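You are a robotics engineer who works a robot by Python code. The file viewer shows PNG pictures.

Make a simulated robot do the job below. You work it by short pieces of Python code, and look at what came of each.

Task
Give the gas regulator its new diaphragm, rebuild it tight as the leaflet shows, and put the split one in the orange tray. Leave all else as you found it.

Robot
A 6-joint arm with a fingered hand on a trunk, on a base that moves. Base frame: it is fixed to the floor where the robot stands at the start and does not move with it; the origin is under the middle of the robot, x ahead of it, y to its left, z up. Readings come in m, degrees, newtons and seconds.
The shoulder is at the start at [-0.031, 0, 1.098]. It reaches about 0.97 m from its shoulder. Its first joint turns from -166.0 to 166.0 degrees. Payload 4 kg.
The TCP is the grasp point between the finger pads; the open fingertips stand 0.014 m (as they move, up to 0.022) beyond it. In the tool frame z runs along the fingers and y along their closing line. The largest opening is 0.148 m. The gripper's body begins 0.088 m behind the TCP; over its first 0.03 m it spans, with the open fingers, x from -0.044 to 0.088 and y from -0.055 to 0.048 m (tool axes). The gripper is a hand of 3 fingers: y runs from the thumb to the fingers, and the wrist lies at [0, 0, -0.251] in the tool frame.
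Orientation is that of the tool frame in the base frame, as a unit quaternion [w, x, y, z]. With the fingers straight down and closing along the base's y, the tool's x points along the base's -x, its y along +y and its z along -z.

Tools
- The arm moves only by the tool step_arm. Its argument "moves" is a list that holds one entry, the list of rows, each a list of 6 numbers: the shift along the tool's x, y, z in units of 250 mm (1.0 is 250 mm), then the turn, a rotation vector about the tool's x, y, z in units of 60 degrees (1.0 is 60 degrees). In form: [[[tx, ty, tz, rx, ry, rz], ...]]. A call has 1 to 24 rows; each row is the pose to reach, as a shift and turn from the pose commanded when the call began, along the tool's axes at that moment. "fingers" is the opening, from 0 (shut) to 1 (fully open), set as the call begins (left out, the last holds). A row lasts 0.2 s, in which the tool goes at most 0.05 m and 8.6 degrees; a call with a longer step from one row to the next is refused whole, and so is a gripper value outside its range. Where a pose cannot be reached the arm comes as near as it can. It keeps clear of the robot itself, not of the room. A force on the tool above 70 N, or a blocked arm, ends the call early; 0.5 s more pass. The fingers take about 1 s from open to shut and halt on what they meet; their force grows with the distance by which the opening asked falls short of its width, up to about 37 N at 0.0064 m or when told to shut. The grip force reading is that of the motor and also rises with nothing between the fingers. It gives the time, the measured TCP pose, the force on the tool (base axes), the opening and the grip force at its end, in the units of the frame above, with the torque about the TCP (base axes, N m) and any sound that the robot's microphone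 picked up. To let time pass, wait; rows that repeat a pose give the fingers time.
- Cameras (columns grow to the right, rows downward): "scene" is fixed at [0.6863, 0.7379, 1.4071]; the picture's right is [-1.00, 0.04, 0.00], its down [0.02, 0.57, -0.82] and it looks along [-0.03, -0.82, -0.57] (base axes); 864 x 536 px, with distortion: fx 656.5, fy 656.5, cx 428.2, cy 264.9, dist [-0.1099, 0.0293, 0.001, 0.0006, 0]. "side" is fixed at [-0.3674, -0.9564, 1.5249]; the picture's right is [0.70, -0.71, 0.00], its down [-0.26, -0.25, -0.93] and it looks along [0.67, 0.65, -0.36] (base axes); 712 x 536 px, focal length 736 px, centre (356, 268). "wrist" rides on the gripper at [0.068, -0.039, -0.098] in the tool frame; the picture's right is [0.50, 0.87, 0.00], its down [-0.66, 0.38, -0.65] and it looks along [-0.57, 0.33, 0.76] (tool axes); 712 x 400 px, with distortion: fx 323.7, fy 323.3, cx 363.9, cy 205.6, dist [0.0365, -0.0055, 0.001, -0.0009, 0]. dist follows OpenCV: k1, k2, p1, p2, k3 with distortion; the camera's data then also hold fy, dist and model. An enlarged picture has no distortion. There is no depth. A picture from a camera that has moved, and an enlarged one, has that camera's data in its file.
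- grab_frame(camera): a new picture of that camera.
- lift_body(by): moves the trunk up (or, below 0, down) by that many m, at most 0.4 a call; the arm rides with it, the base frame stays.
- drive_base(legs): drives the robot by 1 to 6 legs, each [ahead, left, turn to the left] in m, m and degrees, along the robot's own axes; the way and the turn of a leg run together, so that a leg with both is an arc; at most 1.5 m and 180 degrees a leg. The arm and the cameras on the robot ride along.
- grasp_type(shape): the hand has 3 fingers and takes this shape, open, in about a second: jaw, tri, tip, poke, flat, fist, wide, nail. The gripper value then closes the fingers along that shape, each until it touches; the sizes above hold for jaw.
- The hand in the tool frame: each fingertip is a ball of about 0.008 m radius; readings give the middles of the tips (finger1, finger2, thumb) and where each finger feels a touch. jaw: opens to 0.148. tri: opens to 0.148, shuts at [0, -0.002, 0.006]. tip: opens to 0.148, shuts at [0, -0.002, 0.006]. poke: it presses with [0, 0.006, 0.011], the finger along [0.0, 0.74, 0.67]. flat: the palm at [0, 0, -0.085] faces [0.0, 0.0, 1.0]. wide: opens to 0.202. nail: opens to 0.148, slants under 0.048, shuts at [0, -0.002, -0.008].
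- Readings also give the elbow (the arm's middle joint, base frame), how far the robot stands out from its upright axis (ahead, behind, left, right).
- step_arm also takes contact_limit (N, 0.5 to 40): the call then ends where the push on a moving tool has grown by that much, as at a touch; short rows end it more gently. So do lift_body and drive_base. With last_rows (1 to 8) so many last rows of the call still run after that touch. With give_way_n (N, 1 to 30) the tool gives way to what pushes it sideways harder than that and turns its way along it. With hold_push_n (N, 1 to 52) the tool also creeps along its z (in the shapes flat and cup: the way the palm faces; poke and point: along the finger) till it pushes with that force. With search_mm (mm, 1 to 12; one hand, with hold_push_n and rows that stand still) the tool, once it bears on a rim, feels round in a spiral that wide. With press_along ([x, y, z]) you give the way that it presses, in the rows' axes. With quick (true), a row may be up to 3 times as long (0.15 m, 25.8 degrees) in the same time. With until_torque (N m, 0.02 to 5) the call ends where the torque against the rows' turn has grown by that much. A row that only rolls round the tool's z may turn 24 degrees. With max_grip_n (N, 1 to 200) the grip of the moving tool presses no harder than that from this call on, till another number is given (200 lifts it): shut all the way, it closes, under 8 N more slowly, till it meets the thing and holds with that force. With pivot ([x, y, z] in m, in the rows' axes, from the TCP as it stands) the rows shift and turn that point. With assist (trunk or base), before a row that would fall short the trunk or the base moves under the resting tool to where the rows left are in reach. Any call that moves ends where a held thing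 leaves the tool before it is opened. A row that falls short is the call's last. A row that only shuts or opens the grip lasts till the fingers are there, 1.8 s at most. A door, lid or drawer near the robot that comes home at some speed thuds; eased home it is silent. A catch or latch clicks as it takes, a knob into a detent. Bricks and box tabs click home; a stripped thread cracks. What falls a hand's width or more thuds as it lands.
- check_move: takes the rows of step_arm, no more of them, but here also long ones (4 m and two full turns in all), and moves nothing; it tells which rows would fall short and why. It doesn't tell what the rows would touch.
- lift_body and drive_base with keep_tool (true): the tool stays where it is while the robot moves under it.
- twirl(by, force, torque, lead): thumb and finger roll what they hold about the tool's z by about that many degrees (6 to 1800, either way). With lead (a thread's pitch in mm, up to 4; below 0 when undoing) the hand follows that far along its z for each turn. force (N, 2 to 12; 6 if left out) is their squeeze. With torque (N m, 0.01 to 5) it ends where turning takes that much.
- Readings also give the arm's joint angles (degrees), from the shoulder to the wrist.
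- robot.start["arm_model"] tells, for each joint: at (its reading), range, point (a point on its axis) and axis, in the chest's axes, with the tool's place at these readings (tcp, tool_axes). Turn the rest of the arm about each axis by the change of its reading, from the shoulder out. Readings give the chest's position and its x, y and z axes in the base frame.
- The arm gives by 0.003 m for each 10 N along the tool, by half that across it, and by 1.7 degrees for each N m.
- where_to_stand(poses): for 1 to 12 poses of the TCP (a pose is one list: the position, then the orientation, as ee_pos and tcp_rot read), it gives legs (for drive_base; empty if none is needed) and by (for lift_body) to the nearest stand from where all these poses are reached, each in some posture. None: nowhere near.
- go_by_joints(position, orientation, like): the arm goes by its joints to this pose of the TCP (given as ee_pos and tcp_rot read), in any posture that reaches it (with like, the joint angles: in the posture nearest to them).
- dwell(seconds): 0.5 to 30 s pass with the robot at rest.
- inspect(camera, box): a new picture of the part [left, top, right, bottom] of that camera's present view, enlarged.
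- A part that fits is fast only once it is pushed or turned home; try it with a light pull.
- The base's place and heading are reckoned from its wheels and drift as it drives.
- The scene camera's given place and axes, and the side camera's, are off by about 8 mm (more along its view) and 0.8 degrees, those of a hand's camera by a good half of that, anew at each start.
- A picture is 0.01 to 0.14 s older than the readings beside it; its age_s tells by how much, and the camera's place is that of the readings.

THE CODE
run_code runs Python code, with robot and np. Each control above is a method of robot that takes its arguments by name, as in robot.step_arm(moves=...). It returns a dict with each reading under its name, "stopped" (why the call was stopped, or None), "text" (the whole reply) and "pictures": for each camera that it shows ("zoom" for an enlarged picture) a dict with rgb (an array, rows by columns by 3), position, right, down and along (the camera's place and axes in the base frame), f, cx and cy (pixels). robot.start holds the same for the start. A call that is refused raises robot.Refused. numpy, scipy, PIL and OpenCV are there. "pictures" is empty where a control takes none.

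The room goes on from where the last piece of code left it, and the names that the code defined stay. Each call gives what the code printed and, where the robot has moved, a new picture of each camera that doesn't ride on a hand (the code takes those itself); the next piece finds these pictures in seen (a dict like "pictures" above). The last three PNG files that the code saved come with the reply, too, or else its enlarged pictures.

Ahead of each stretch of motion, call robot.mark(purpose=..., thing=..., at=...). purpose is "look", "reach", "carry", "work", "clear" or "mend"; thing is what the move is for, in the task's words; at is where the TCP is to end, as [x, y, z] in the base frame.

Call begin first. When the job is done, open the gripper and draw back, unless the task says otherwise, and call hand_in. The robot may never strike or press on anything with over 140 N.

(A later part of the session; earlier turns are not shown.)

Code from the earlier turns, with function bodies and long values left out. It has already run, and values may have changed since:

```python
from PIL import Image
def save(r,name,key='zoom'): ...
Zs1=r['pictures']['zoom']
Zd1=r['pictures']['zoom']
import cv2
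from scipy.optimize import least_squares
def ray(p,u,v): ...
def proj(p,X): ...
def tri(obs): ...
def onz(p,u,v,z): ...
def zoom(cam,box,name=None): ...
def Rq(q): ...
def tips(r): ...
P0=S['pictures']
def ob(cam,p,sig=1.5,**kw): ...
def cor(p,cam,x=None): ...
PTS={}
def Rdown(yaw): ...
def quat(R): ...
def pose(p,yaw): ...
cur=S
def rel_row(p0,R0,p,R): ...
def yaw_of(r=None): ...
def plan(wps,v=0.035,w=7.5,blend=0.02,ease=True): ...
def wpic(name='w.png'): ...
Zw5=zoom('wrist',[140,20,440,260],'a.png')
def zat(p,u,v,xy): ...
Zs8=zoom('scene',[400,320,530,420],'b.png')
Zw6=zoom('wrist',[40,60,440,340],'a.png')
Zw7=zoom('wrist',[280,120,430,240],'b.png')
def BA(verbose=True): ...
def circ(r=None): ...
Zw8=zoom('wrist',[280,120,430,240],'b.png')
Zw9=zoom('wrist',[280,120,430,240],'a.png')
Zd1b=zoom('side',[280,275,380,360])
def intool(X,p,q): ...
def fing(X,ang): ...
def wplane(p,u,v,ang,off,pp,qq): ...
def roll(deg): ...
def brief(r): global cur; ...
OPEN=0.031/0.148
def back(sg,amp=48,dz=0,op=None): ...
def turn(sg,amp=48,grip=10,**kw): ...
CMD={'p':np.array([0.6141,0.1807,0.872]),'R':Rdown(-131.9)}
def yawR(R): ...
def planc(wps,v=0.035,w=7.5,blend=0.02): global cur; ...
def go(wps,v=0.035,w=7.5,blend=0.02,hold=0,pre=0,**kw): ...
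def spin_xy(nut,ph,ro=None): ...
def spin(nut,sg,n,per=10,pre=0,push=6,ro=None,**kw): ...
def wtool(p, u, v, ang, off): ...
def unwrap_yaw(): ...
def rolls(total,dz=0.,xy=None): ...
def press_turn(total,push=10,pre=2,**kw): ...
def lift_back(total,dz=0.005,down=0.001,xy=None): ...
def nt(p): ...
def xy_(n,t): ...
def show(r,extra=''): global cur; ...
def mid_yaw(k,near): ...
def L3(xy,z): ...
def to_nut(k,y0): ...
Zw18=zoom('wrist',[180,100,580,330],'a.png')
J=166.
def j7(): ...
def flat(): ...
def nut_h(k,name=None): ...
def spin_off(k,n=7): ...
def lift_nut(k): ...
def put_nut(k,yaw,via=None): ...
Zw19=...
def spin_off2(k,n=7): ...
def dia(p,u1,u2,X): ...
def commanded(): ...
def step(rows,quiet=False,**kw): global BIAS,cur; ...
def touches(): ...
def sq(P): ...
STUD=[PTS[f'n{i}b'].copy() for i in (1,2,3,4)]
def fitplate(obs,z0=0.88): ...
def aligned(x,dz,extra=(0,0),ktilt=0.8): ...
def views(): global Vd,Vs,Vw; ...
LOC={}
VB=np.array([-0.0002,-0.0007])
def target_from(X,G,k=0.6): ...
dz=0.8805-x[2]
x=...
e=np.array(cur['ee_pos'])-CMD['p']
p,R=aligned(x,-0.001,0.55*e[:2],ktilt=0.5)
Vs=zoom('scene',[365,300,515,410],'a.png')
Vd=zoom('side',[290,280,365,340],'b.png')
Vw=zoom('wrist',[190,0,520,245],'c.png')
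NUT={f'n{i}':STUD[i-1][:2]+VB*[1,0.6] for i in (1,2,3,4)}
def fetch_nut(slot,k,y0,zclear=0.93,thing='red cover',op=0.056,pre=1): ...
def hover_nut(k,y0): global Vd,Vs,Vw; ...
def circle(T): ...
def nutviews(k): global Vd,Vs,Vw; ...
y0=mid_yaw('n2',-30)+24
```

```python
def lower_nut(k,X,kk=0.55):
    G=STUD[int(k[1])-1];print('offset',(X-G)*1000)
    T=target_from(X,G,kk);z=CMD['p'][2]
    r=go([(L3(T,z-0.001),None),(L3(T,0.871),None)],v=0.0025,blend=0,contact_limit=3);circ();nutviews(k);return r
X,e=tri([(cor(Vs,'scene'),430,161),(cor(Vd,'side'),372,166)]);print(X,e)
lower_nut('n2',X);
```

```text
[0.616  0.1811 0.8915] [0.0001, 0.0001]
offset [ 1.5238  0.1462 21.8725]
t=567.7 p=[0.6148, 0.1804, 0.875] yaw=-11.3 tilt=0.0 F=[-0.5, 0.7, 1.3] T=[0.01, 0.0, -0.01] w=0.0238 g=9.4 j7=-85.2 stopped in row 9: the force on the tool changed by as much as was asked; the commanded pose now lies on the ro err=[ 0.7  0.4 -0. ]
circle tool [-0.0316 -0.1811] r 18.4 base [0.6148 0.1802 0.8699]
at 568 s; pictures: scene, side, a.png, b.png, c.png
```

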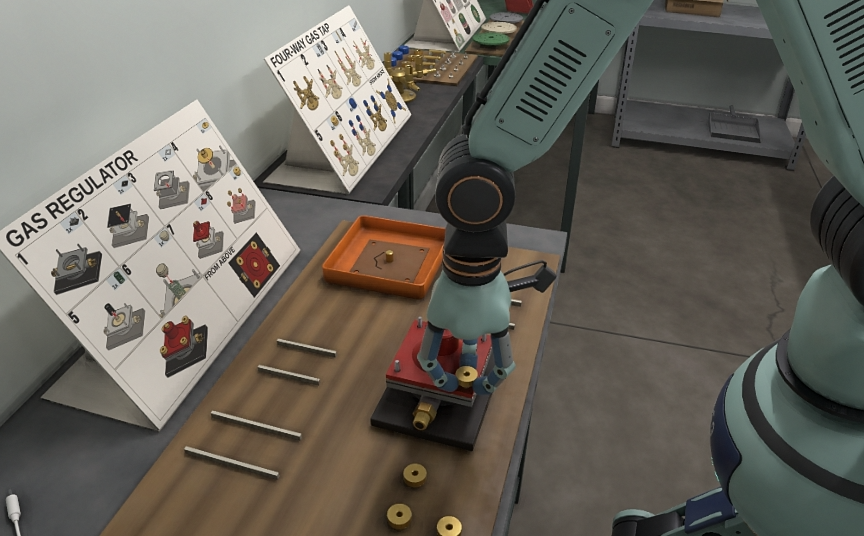

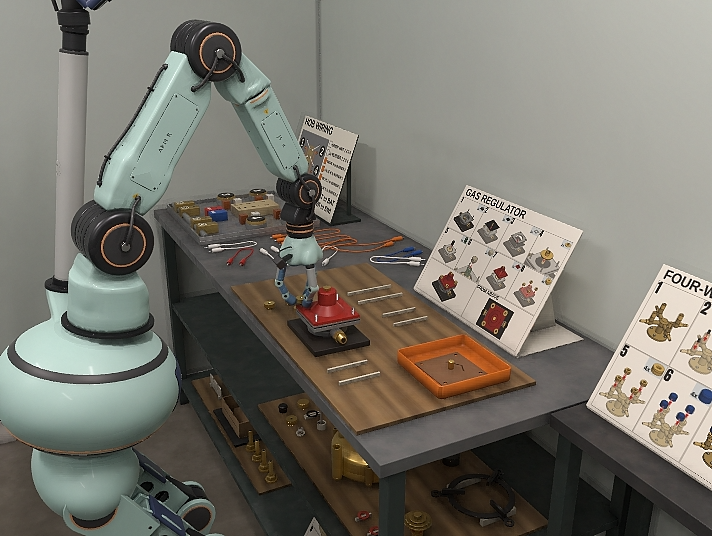

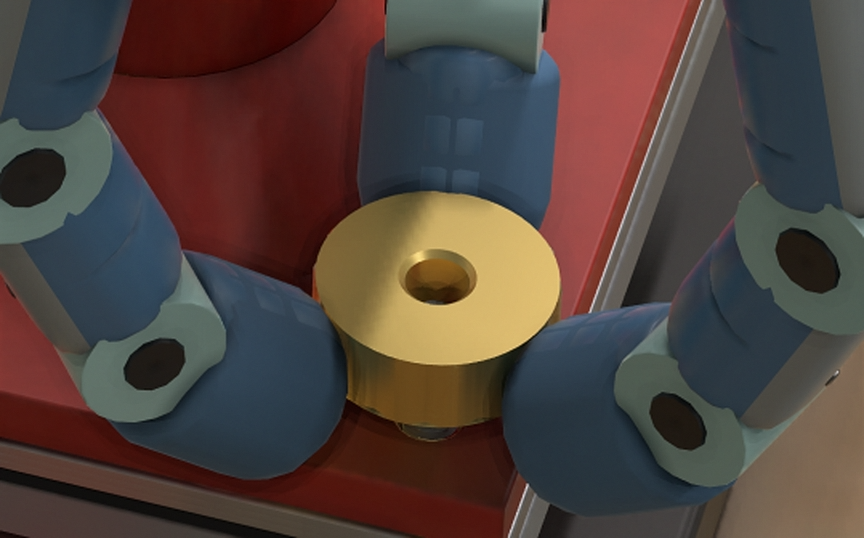

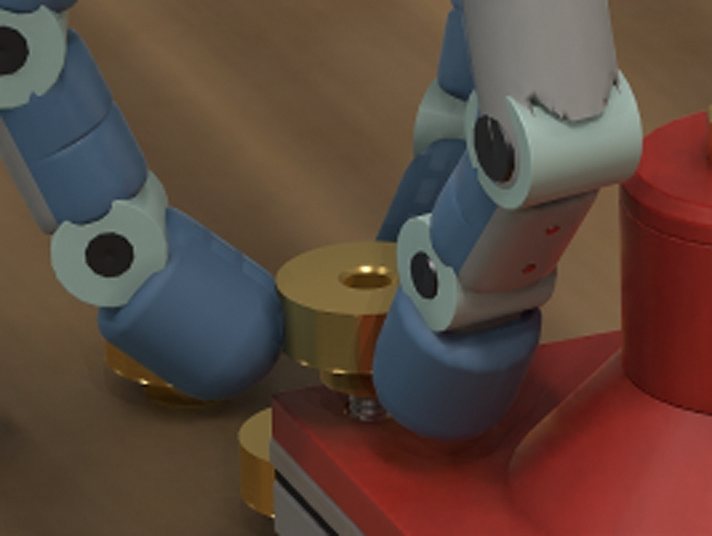

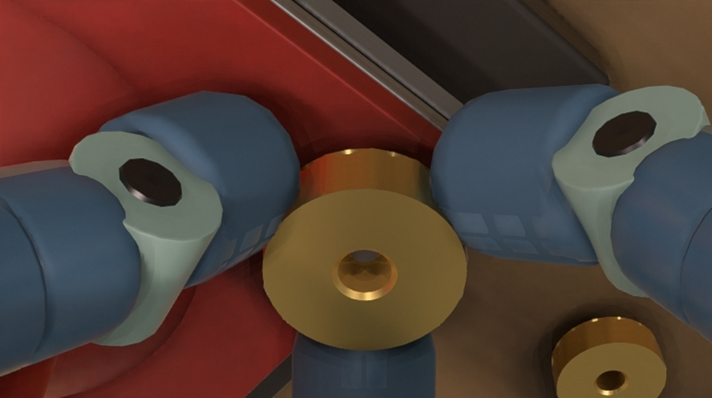

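```python
def strip(k):
    return cv2.resize(nut_h(k)[200:,200:520],None,fx=0.6,fy=0.6,interpolation=cv2.INTER_AREA)
def run_down(k,n=6):
    N=NUT[k];ims=[strip(k)]
    robot.mark(purpose='work',thing='nut',at=L3(N,0.886))
    r=step([[0]*6,roll(-16),roll(-32),roll(-48)],hold_push_n=3,quiet=True);print(brief(r))
    go([(L3(N,0.8935),flat())],pre=1,v=0.01,fingers=OPEN,quiet=True)
    step([[0]*6],fingers=0,max_grip_n=10,quiet=True)
    for i in range(n):
        r=press_turn(-(J-j7()));print(brief(r));ims.append(strip(k))
        if r['stopped'] or i==n-1: break
        r=lift_back(j7()+J,xy=N,down=0.0012)
        if r['stopped']: print(brief(r));break
    Image.fromarray(np.hstack(ims)).save('c.png')
run_down('n2')
```

```text
t=569.0 p=[0.6145, 0.1802, 0.8746] yaw=-59 F=[0.4, 1.6, 2.3] Tz=0.03 w=0.0238 g=10.4  
t=574.8 p=[0.6149, 0.1806, 0.8895] yaw=98 F=[0.6, -3.3, 11.7] Tz=0.01 w=0.0 g=9.8  
t=582.0 p=[0.6139, 0.1792, 0.8882] yaw=97 F=[-1.4, -3.2, 7.0] Tz=0.01 w=0.0 g=10.1  
t=589.3 p=[0.6138, 0.1803, 0.8878] yaw=97 F=[-1.8, 0.3, 8.7] Tz=0.05 w=0.0 g=10.5  
t=596.5 p=[0.6139, 0.1793, 0.8873] yaw=97 F=[-0.7, 0.4, 10.3] Tz=0.03 w=0.0 g=9.6  
t=603.7 p=[0.615, 0.1789, 0.8854] yaw=98 F=[-0.6, -0.3, 7.6] Tz=0.01 w=0.0 g=9.5  
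t=610.9 p=[0.6135, 0.179, 0.8856] yaw=97 F=[-0.7, -0.7, 6.5] Tz=0.02 w=0.0 g=10.4
at 611 s; pictures: scene, side, c.png
```

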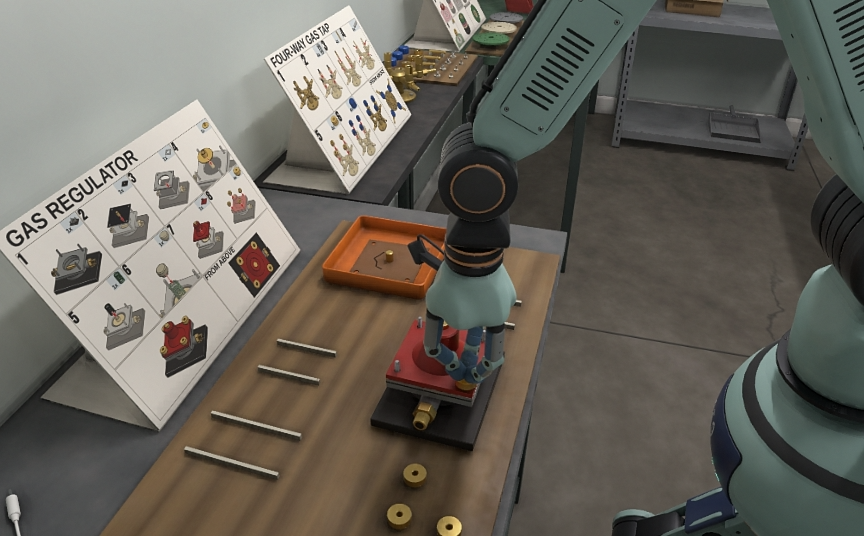

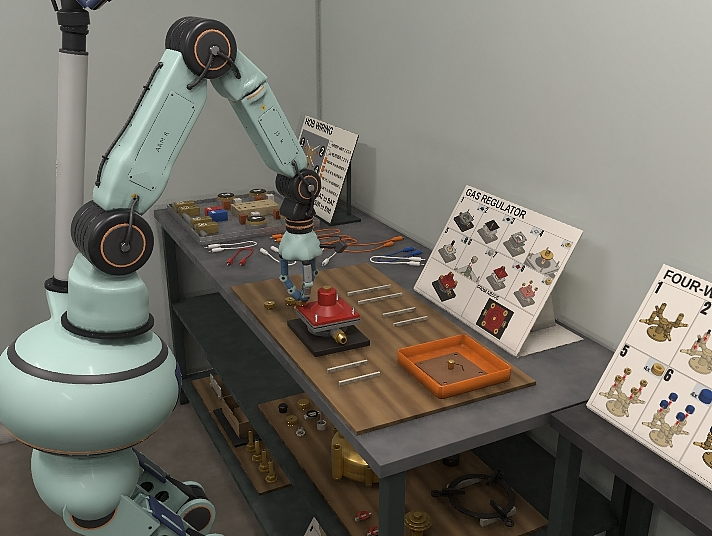

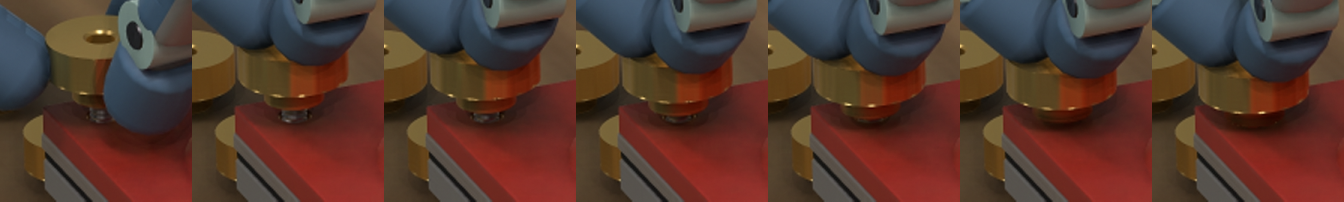

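```python
def edge_z(p,k,name=None,zr=(0.857,0.868),cam='side',stud=None):
    """height of the bright lower edge of the nut's head, at the front"""
    c=cor(p,cam);G=(stud if stud is not None else STUD[int(k[1])-1])[:2];d=G-c['position'][:2];d/=np.linalg.norm(d);a0=np.arctan2(-d[1],-d[0])
    zs=np.arange(zr[0],zr[1],0.0001);g=np.asarray(p['rgb']).astype(np.float32).sum(2);prof=[]
    for z in zs:
        A=a0+np.radians(np.linspace(-45,45,61));P=np.c_[G[0]+0.0125*np.cos(A),G[1]+0.0125*np.sin(A),np.full(61,z)];uv=proj(c,P).astype(np.float32)
        prof.append(cv2.remap(g,uv[:,0][None],uv[:,1][None],cv2.INTER_LINEAR).mean())
    prof=np.array(prof);dp=prof[4:]-prof[:-4];i=dp.argmax();return round(zs[i+2],4)
for k,n in (('n2','n2'),('n3','n3'),('n4','n4')): print('start',k,edge_z(Zd1,k,stud=PTS[n]),edge_z(Zs1,k,cam='scene',stud=PTS[n]),'after slip',edge_z(Zd1b,k))
nutviews('n2');print('now',edge_z(Vd,'n2'),edge_z(Vs,'n2',cam='scene'))
```

```text
start n2 0.861 0.8612 after slip 0.8614
start n3 0.861 0.8611 after slip 0.861
start n4 0.861 0.8611 after slip 0.861
now 0.8614 0.8608
at 611 s; pictures: a.png, b.png, c.png
```

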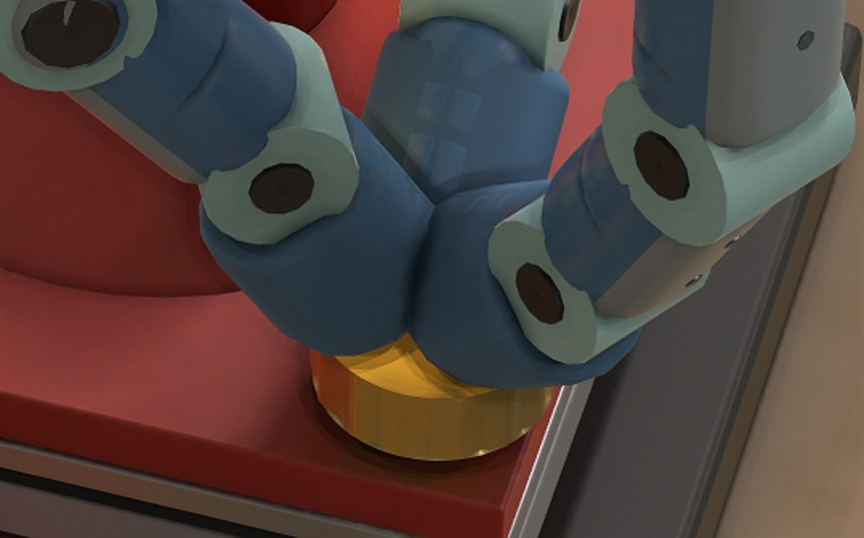

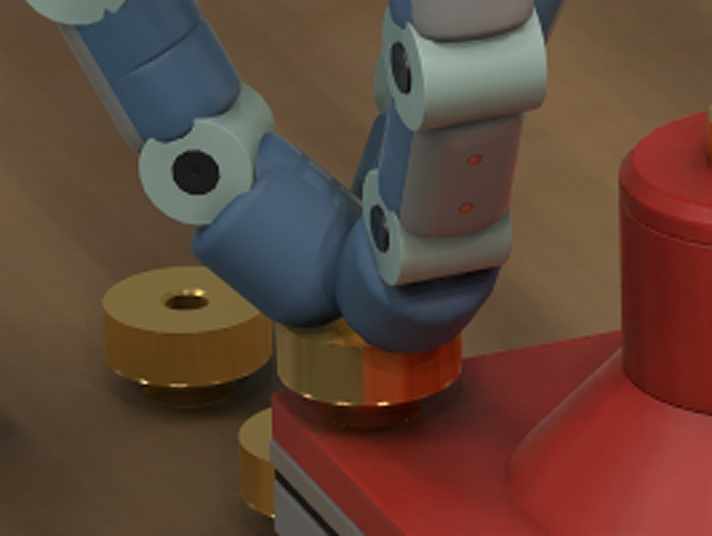

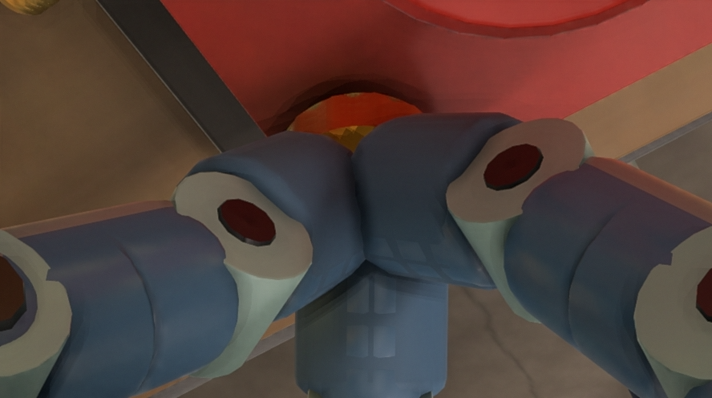

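```python
def last_spin(k,amount=150):
    N=NUT[k];y=yawR(CMD['R']);yu=y+360*np.round(((-100-j7())-y)/360)
    ye=mid_yaw(k,yu+120)+24
    if ye<yu+45: ye+=120
    back=min(ye+amount-yu,j7()+J)
    lift_back(back,xy=N,down=0.0012);r=press_turn(ye-(yu+back));print(brief(r),'turned',round(yu+back-ye))
def grip_nut(k,grip=25):
    N=NUT[k]
    go([(L3(N,CMD['p'][2]+0.006),flat())],fingers=0.034/0.148,hold=2,quiet=True)
    go([(L3(N,0.872),None)],v=0.008,hold=1,contact_limit=4,quiet=True)
    r=step([[0]*6,[0]*6],fingers=0,max_grip_n=grip);circ()
last_spin('n2',130)
nutviews('n2');print('now',edge_z(Vd,'n2'),edge_z(Vs,'n2',cam='scene'))
grip_nut('n2')
y1=yaw_of()
r=step([roll(-2*k) for k in range(1,24)],until_torque=0.15);print('turned',y1-yaw_of(),r['stopped'],r['fingertips'])
nutviews('n2');print('now',edge_z(Vd,'n2'),edge_z(Vs,'n2',cam='scene'))
```

```text
t=616.2 p=[0.616, 0.1801, 0.8848] yaw=-131 F=[0.4, -0.3, 11.4] Tz=0.03 w=0.0 g=10.4   turned 130
now 0.8611 0.8606
t=619.6 p=[0.6138, 0.1809, 0.8713] yaw=-131.0 tilt=0.1 F=[-0.53, 0.02, 0.01] T=[0.01, 0.0, 0.03] w=0.0222 g=25.0 j7=34.5  err=[-0.3  0.4 -0.8]
circle tool [0.2528 0.7378] r 18.0 base [0.6145 0.1806 0.8661]
t=624.5 p=[0.6139, 0.1803, 0.8718] yaw=-177.0 tilt=0.0 F=[-1.1, -0.3, -1.9] T=[-0.01, 0.0, 0.12] w=0.0223 g=24.8 j7=80.5  err=[-0.  -0.1  0.3]
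turned 46.051475254417 None [[0.0148, 0.0086, 0.0045], [-0.0148, 0.0088, 0.0046], [-0.0004, -0.0173, 0.0054]]
now 0.8609 0.8602
at 624 s; pictures: scene, side, a.png, b.png, c.png
```

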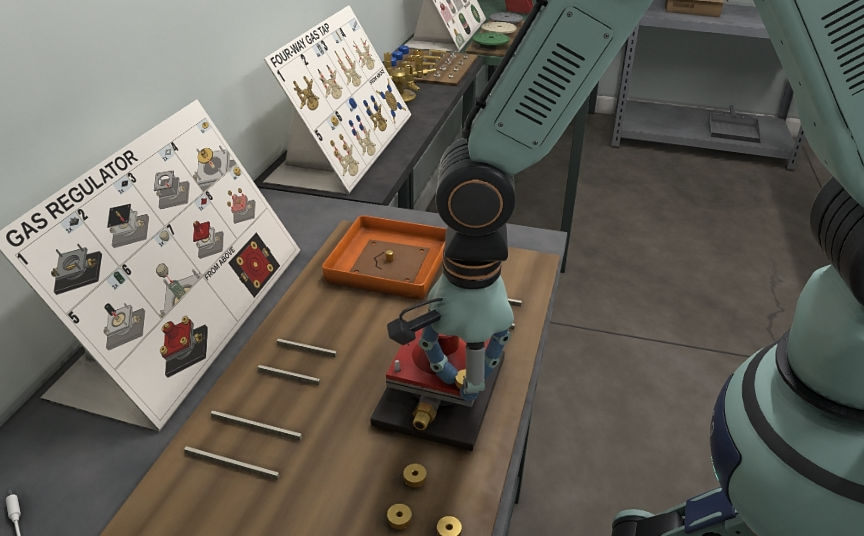

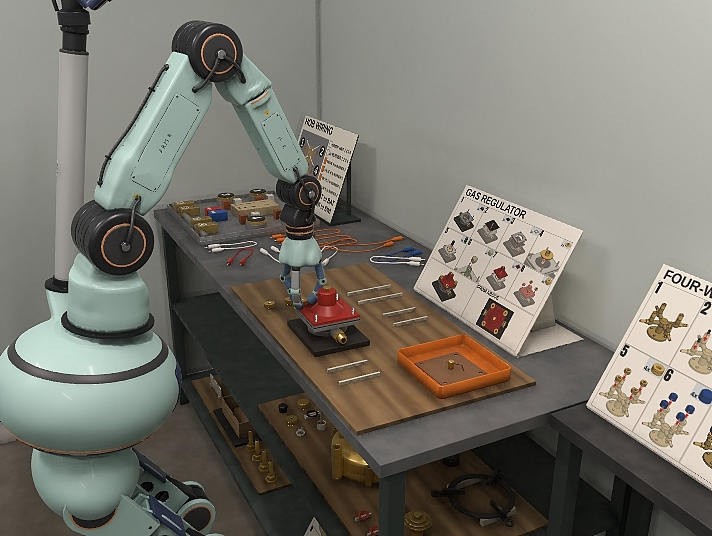

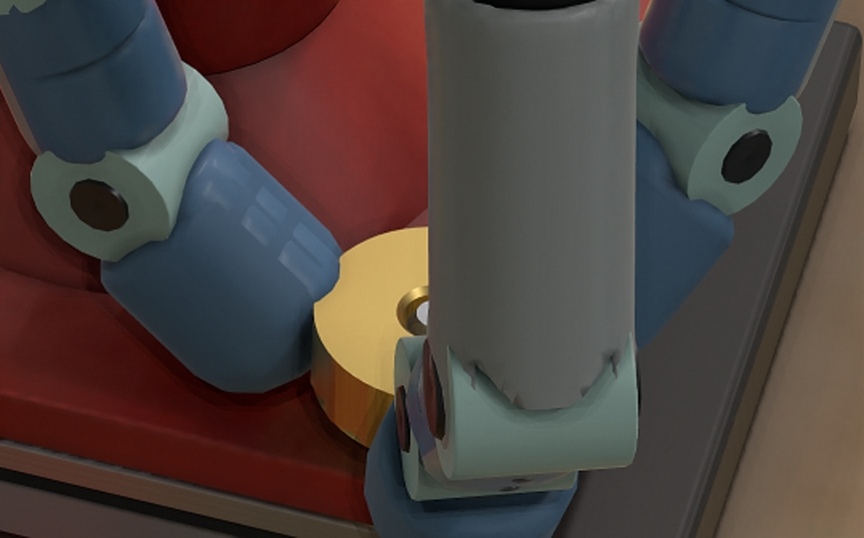

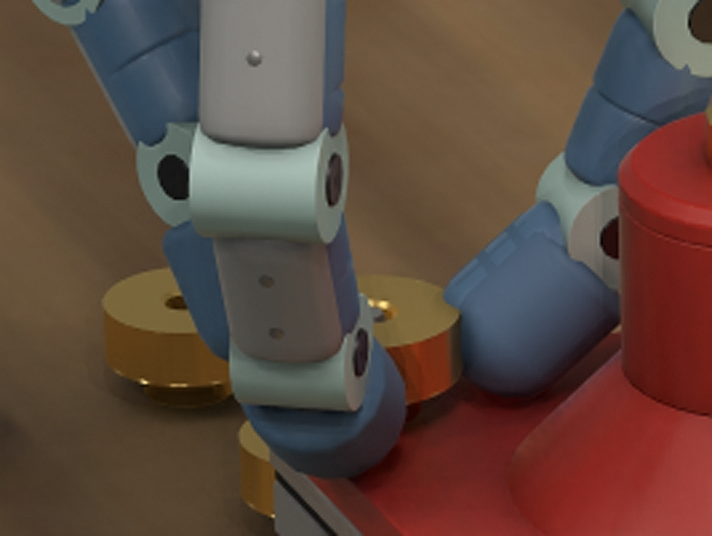

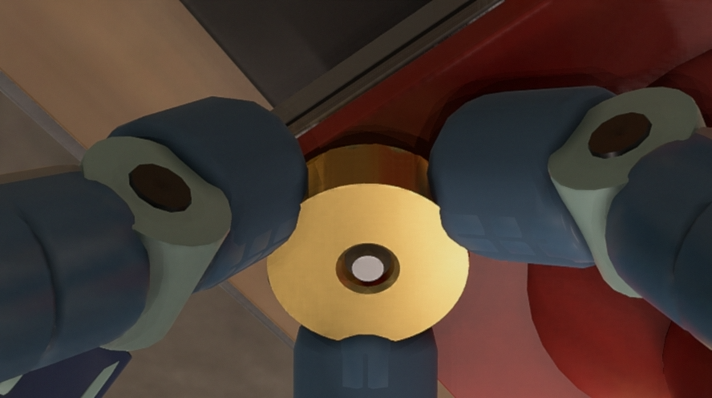

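```python
def regrip(k,grip=25):
    y=yawR(CMD['R']);b=mid_yaw(k,y+24)+24-y
    step([[0]*6]+rolls(b),fingers=OPEN,quiet=True)
    return step([[0]*6,[0]*6],fingers=0,max_grip_n=grip)
regrip('n2')
nutviews('n2');print('now',edge_z(Vd,'n2'),edge_z(Vs,'n2',cam='scene'))
y1=yaw_of()
r=step([roll(-2*k) for k in range(1,24)],until_torque=0.22);print('turned',y1-yaw_of(),r['stopped'],r['fingertips'])
nutviews('n2');print('now',edge_z(Vd,'n2'),edge_z(Vs,'n2',cam='scene'))
```

```text
t=627.4 p=[0.6137, 0.1805, 0.8709] yaw=-131.2 tilt=0.1 F=[0.39, 0.47, 0.2] T=[-0.02, 0.03, -0.03] w=0.0212 g=17.6 j7=34.6  err=[-0.1  0.1 -1.3]
now 0.861 0.8604
t=634.8 p=[0.6137, 0.1807, 0.8704] yaw=-164.0 tilt=0.3 F=[0.1, 0.0, -0.4] T=[0.02, -0.01, 0.21] w=0.022 g=25.1 j7=67.8 stopped in row 18: the torque grew by the amount asked; the commanded pose is now the measured one err=[-0.1  0.3 -1.8]
turned 32.78973031475738 stopped in row 18: the torque grew by the amount asked; the commanded pose is now the measured one [[0.0158, 0.0096, 0.0057], [-0.0152, 0.0087, 0.005], [0.0005, -0.0169, 0.0049]]
now 0.8606 0.8601
at 635 s; pictures: scene, side, a.png, b.png, c.png
```

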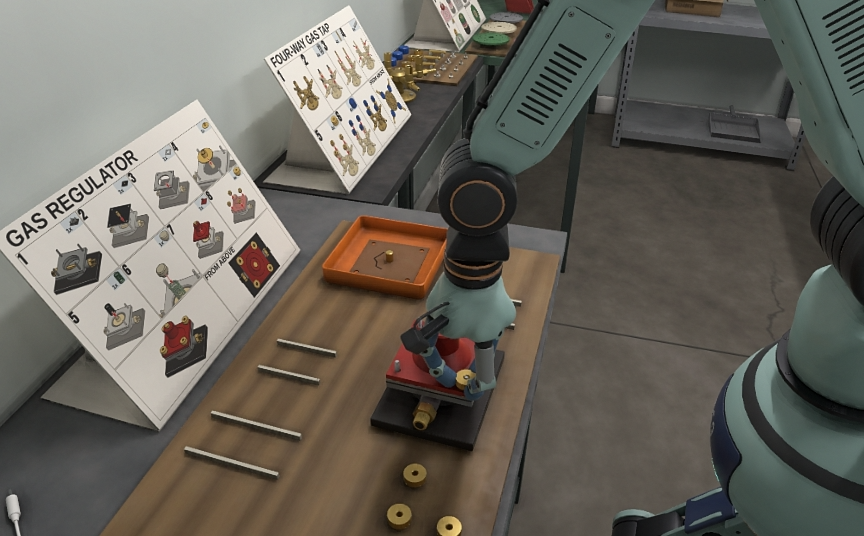

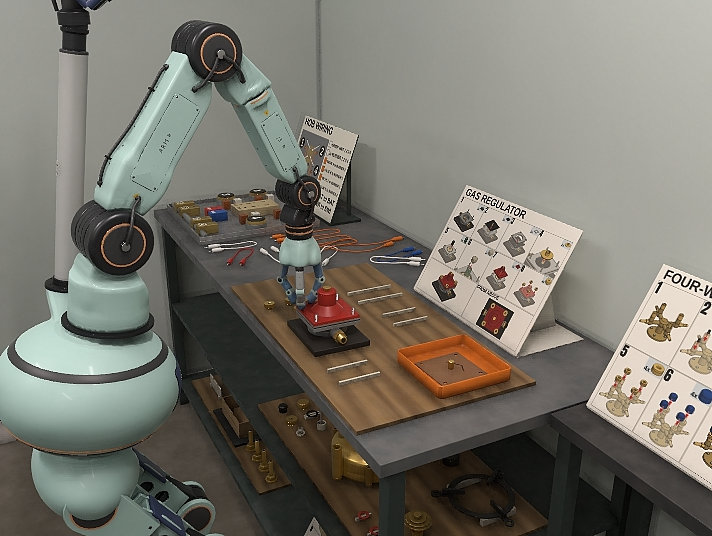

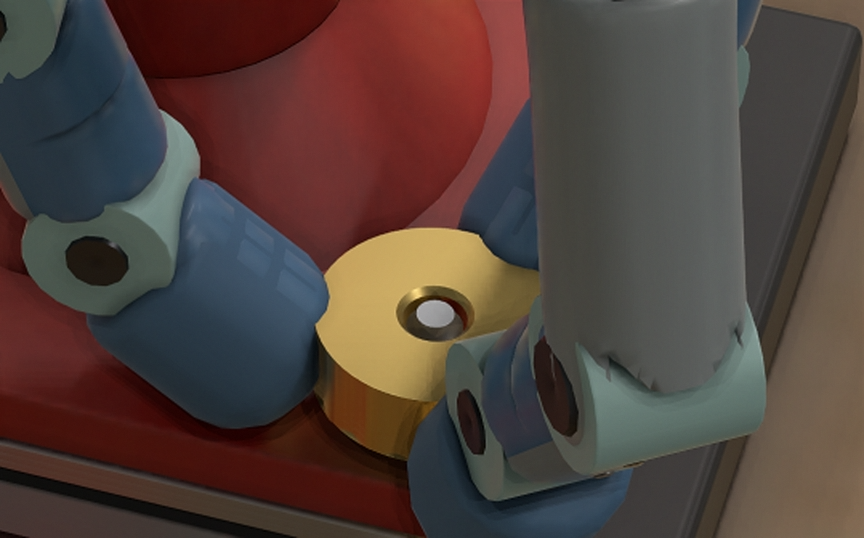

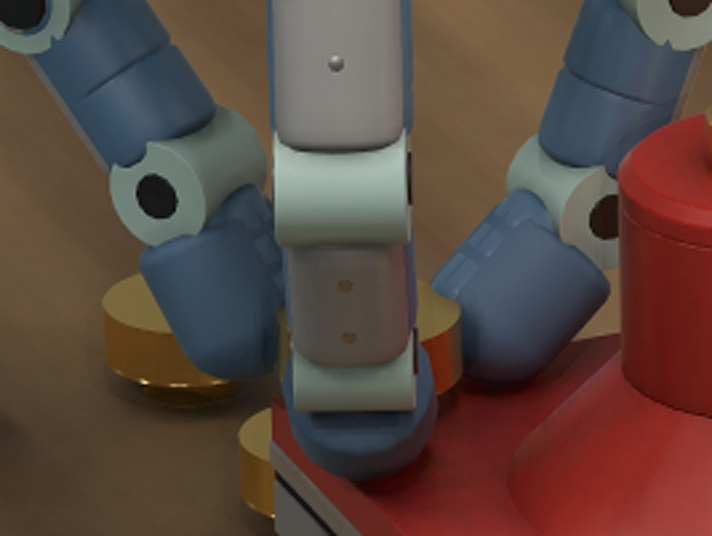

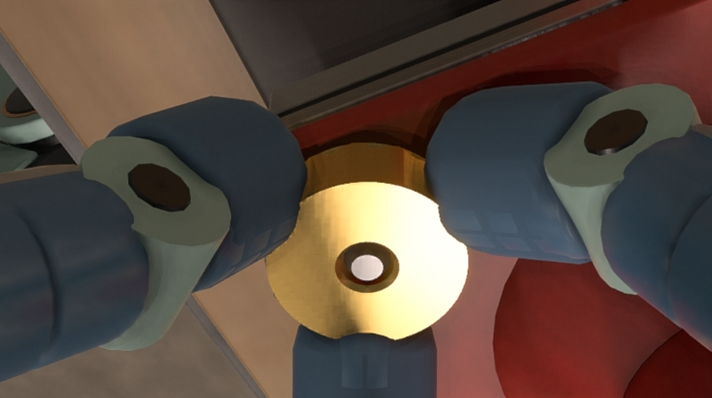

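```python
def ring_fit(p,uv,R0,dR,z,cam='wrist',angs=np.arange(0,360,5)):
    """fit a level circle at height z to the strongest colour edge near radius R0; gives its centre"""
    c=cor(p,cam);g=cv2.GaussianBlur(np.asarray(p['rgb']).astype(np.float32),(0,0),0.6);X=onz(c,*uv,z)[:2]
    for it in range(3):
        pts=[];rs=np.arange(R0-dR,R0+dR,0.00002)
        for a in np.radians(angs):
            P=np.c_[X[0]+rs*np.cos(a),X[1]+rs*np.sin(a),np.full(len(rs),z)];q=proj(c,P).astype(np.float32)
            pr=cv2.remap(g,q[:,0][None],q[:,1][None],cv2.INTER_CUBIC)[0];d=np.linalg.norm(pr[10:]-pr[:-10],axis=1);pts.append(P[d.argmax()+5,:2])
        pts=np.array(pts);s=least_squares(lambda x:(np.linalg.norm(pts-x[:2],axis=1)-x[2])*1000,np.r_[X,R0],loss='cauchy',f_scale=0.05,x_scale=1e-3);X=s.x[:2]
    return X,s.x[2],np.median(np.abs(s.fun))
def stud_depth(p,uv,cam='wrist'):
    z=0.8697;a,ra,ea=ring_fit(p,uv,0.0040,0.0006,z,cam);b,rb,eb=ring_fit(p,uv,0.0019,0.0005,z,cam)
    c=cor(p,cam);v=np.r_[a,z]-c['position'];h=v[:2]/np.linalg.norm(v[:2]);dz=((b-a)@h)*(-v[2])/np.linalg.norm(v[:2])
    return f'stud above nut top {dz*1000:.3f} mm (r {ra*1000:.2f} {rb*1000:.2f}, res {ea:.2f} {eb:.2f}, across {np.cross(h,b-a)*1000:.2f})'
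for nm,p,uv in (('n2 start',Zw7,(357,210)),('n2 start',Zw8,(350,212)),('n4 start',Zw18,(322,133)),('n1 start',Zw19,(318,153)),('n3 start',Zw6,(153,97)),('n3 start',Zw5,(181,92)),('n2 after 90',Zw9,(344,120)),('n2 now',Vw,(367,267))):
    print(nm,stud_depth(p,uv))
Vs6=zoom('scene',[400,340,544,430]);uv=proj(cor(Vs6,'scene'),STUD[1])[0]
for nm,p,uv in (('n2 start',Zs1,(543,293)),('n1 start',Zs1,(255,231)),('n3 start',Zs1,(613,99)),('n2 start',Zs8,(416,327)),('n2 now',Vs,(435,314)),('n2 now',Vs6,uv)): print(nm,stud_depth(p,uv,'scene'))
```

```text
n2 start stud above nut top -0.334 mm (r 4.10 2.02, res 0.03 0.01, across 0.02)
n2 start stud above nut top -0.327 mm (r 4.12 2.02, res 0.02 0.02, across 0.01)
n4 start stud above nut top -0.386 mm (r 4.07 2.01, res 0.03 0.02, across -0.01)
n1 start stud above nut top -0.405 mm (r 4.06 2.02, res 0.05 0.03, across 0.01)
n3 start stud above nut top -0.305 mm (r 4.06 2.03, res 0.04 0.03, across 0.00)
n3 start stud above nut top -0.316 mm (r 4.04 2.04, res 0.03 0.03, across -0.02)
n2 after 90 stud above nut top -0.469 mm (r 4.08 2.02, res 0.01 0.02, across -0.01)
n2 now stud above nut top -0.021 mm (r 4.06 2.03, res 0.02 0.01, across 0.01)
n2 start stud above nut top -0.283 mm (r 4.06 2.01, res 0.03 0.02, across 0.00)
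n1 start stud above nut top -0.280 mm (r 4.06 2.01, res 0.03 0.03, across -0.01)
n3 start stud above nut top -0.306 mm (r 4.06 2.01, res 0.03 0.03, across -0.01)
n2 start stud above nut top -0.326 mm (r 4.06 2.00, res 0.03 0.02, across -0.00)
n2 now stud above nut top -0.029 mm (r 4.07 2.00, res 0.02 0.02, across -0.01)
n2 now stud above nut top -0.008 mm (r 4.07 2.01, res 0.01 0.01, across 0.01)
at 635 s; pictures: 585_zoom.png
```

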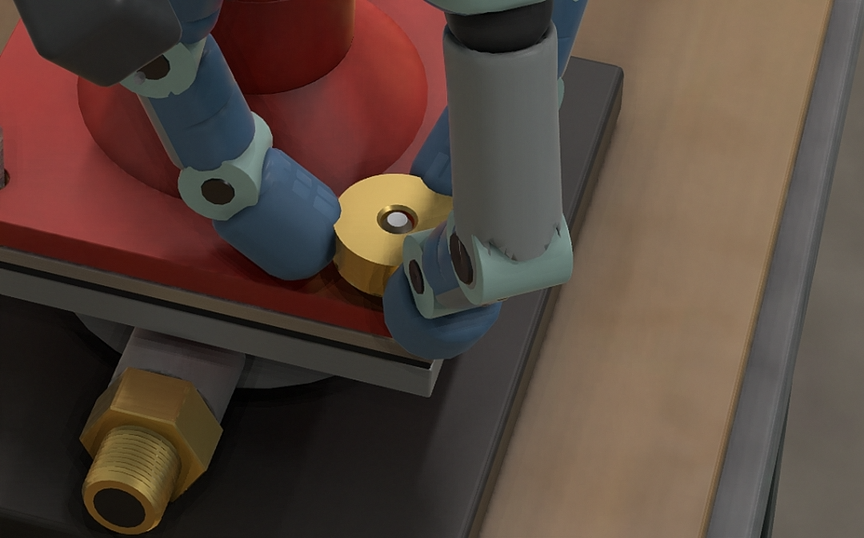

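```python
def depth_now(k):
    G=STUD[int(k[1])-1];p=zoom('wrist',[290,125,430,225]);uv=proj(cor(p,'wrist'),G)[0]
    g=np.asarray(p['rgb']).astype(int);u0,v0=int(uv[0]),int(uv[1]);w=g[v0-30:v0+30,u0-30:u0+30]
    m=(np.abs(w[...,0]-w[...,2])<0.22*w[...,0])&(w.sum(2)>0.8*np.percentile(w.sum(2)[np.abs(w[...,0]-w[...,2])<0.22*w[...,0]],90));yy,xx=np.nonzero(m)
    Image.fromarray(np.asarray(p['rgb']).astype(np.uint8)).save('c.png')
    print(k,stud_depth(p,(u0-30+np.median(xx),v0-30+np.median(yy))))
y1=yaw_of()
r=step([roll(-1.5*k) for k in range(1,11)],until_torque=0.1);print('turned',y1-yaw_of(),r['stopped'],r['fingertips'])
depth_now('n2')
```

```text
t=638.0 p=[0.6142, 0.1816, 0.8712] yaw=-172.5 tilt=0.5 F=[0.4, -0.5, -0.1] T=[0.04, 0.01, 0.27] w=0.0227 g=24.8 j7=77.0 stopped in row 7: the torque grew by the amount asked; the commanded pose is now the measured one err=[ 0.4  1.2 -0.6]
turned 8.532530650968113 stopped in row 7: the torque grew by the amount asked; the commanded pose is now the measured one [[0.0158, 0.0096, 0.0057], [-0.0152, 0.0087, 0.005], [0.0005, -0.0169, 0.0049]]
n2 stud above nut top 0.006 mm (r 4.09 2.03, res 0.01 0.01, across 0.00)
at 638 s; pictures: scene, side, c.png
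```

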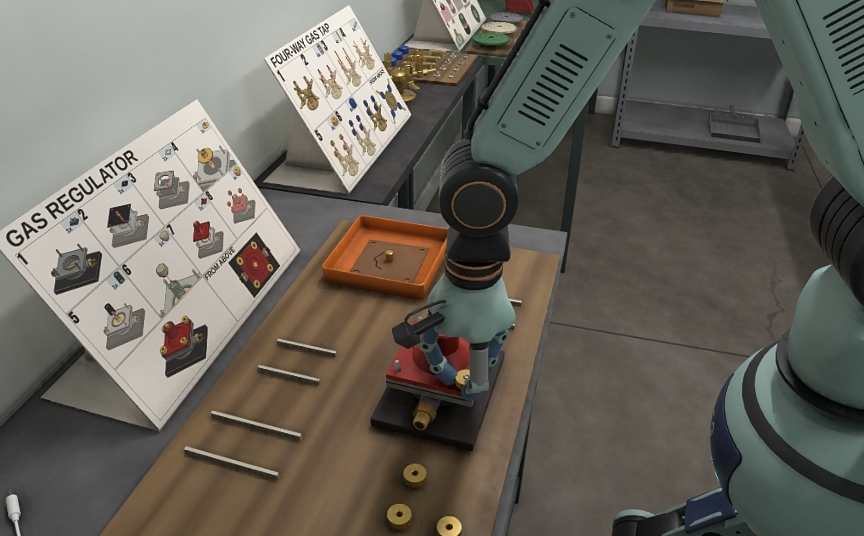

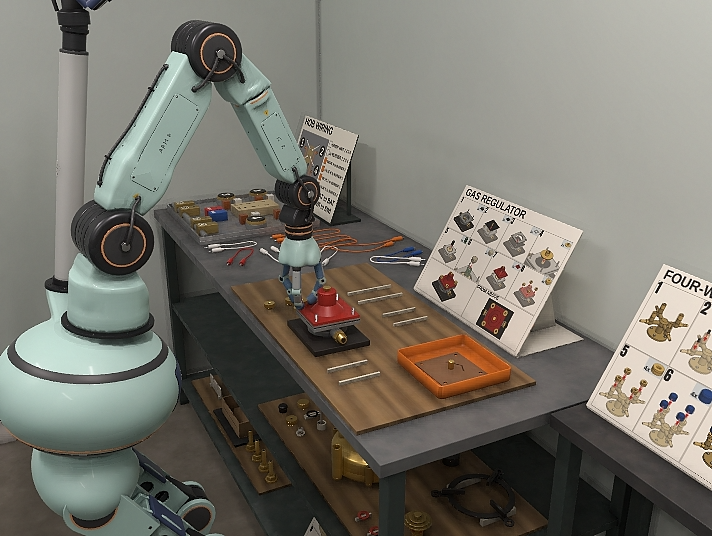

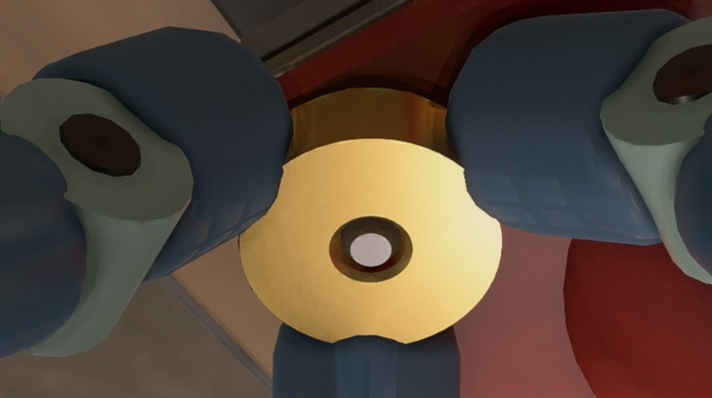

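```python
regrip('n2',30)
y1=yaw_of()
r=step([roll(-2*k) for k in range(1,20)],until_torque=0.36);print('turned',y1-yaw_of(),r['stopped'],r['fingertips'])
depth_now('n2')
Zs49=zoom('scene',[365,300,515,410],'a.png')
print(proj(cor(Zs49,'scene'),STUD))
```

```text
t=641.9 p=[0.6134, 0.1815, 0.8707] yaw=-131.8 tilt=0.6 F=[0.23, 0.96, 0.0] T=[0.03, -0.02, -0.03] w=0.0192 g=29.8 j7=36.6  err=[-0.4  0.6 -0.9]
t=646.6 p=[0.621, 0.1826, 0.8734] yaw=-155.4 tilt=1.1 F=[3.5, 3.1, 5.3] T=[0.03, 0.05, -0.05] w=0.0025 g=30.2 j7=60.1 stopped in row 14: the held thing left the tool; the commanded pose is now the measured one err=[6.7 1.3 0.2]
turned 23.566276022115375 stopped in row 14: the held thing left the tool; the commanded pose is now the measured one [[-0.0123, 0.0039, -0.0063], [-0.0076, -0.0108, -0.0019], [0.0005, 0.0003, -0.0017]]
n2 stud above nut top 0.514 mm (r 4.00 1.85, res 0.18 0.16, across 0.29)
[[222.9378 297.6239]
 [561.083  374.8884]
 [647.4562 150.7453]
 [334.0506  85.6216]]
at 647 s; pictures: scene, side, c.png, a.png
```

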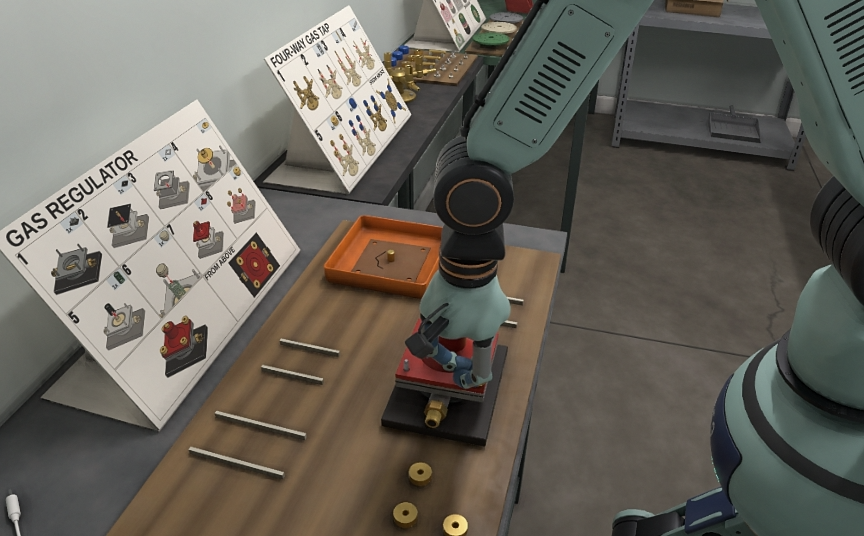

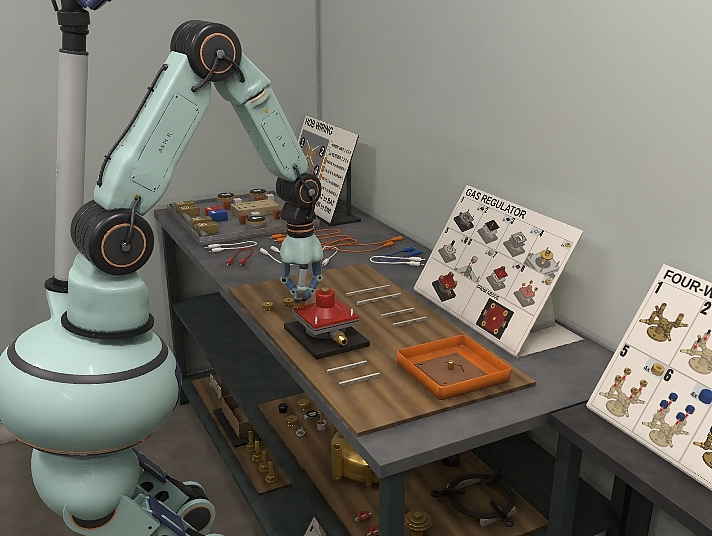

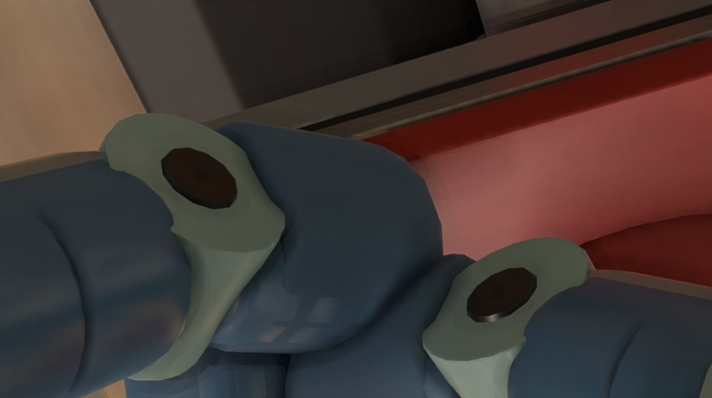

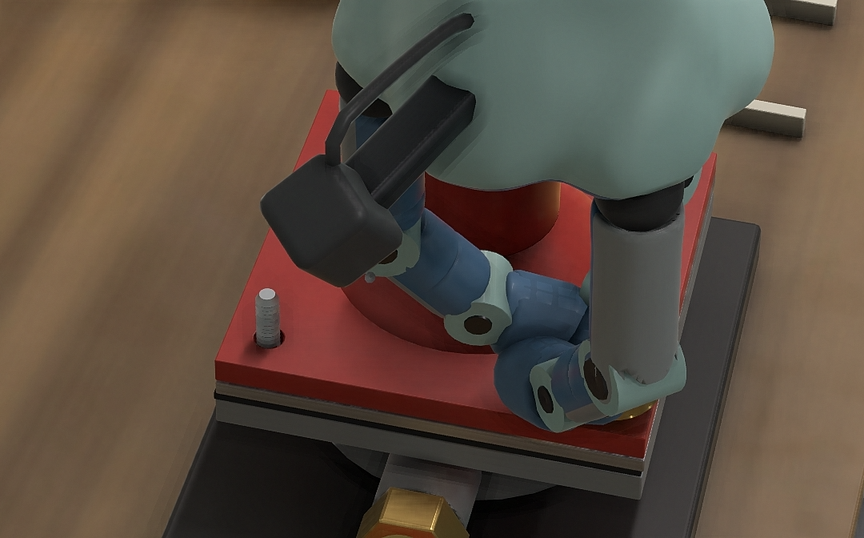

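```python
print(CMD, OPEN)
nutviews('n2')
```

```text
{'p': array([0.6151, 0.1811, 0.8716]), 'R': array([[ 0.9091,  0.4165,  0.0031],
       [ 0.4165, -0.9091, -0.0026],
       [ 0.0017,  0.0036, -1.    ]])} 0.20945945945945946
at 647 s; pictures: a.png, b.png, c.png
```

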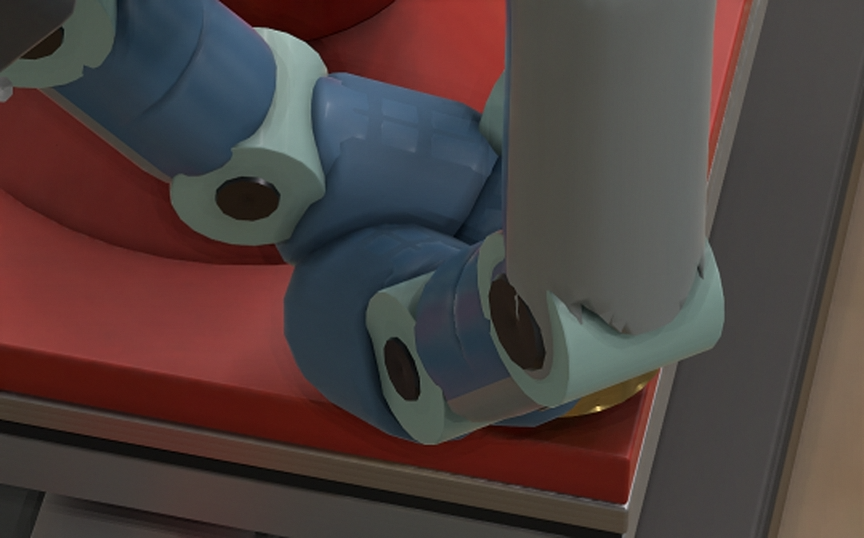

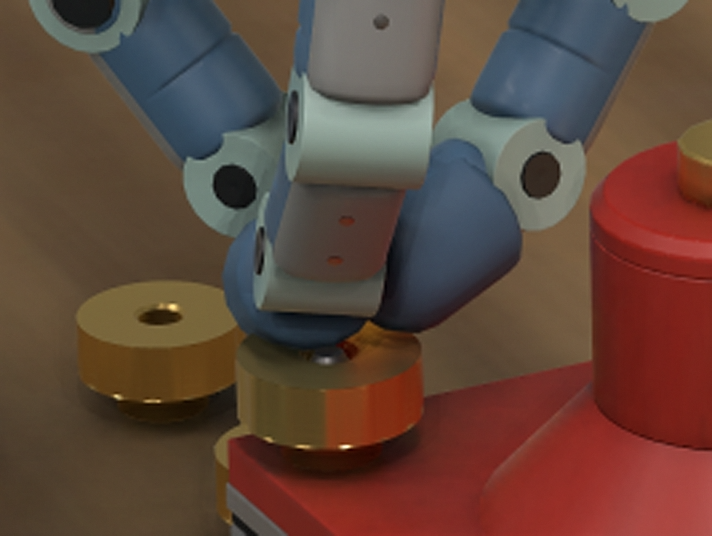

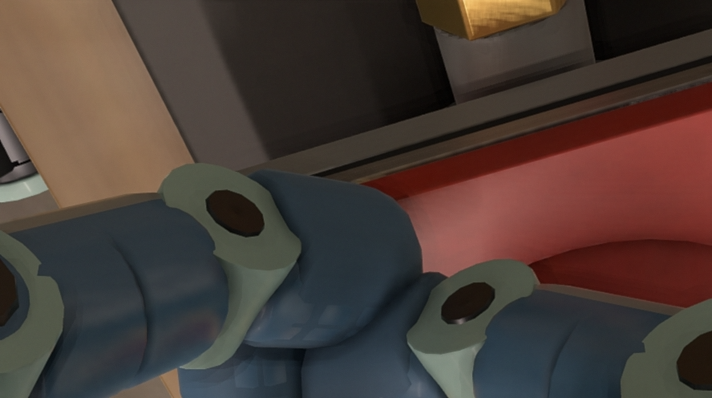

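```python
CMD['p']=np.array(cur['ee_pos'],float);CMD['R']=Rq(cur['tcp_rot'])
p=CMD['p'].copy()
robot.mark(purpose='mend',thing='nut',at=L3(p,0.925))
r=go([(L3(p,0.88),None),(L3(p,0.925),flat())],v=0.012,blend=0.003,max_grip_n=8)
print(r['fingertips'])
Zs50=zoom('scene',[365,300,515,410],'a.png')
Zd50=zoom('side',[250,130,370,220],'b.png')
W50=wpic('c.png') if 'name' in wpic.__code__.co_varnames else wpic()
print(proj(cor(P0['side'],'side'),np.array(STUD)), proj(cor(P0['scene'],'scene'),np.array(STUD)))
```

```text
t=649.0 p=[0.6204, 0.1827, 0.9241] yaw=-155.3 tilt=0.3 F=[0.2, -0.1, 0.1] T=[0.04, 0.01, 0.01] w=0.0 g=8.6 j7=58.5  err=[-0.6  0.1 -0.9]
[[-0.0114, 0.0054, -0.0003], [-0.008, -0.0104, 0.0034], [0.0005, 0.0002, 0.0034]]
[[337.2535 293.487 ]
 [301.7922 299.9113]
 [316.3513 314.5334]
 [353.103  307.63  ]] [[397.0647 361.2382]
 [466.6155 377.0535]
 [484.4549 331.062 ]
 [419.9059 317.6992]]
at 650 s; pictures: scene, side, a.png, b.png, c.png
```

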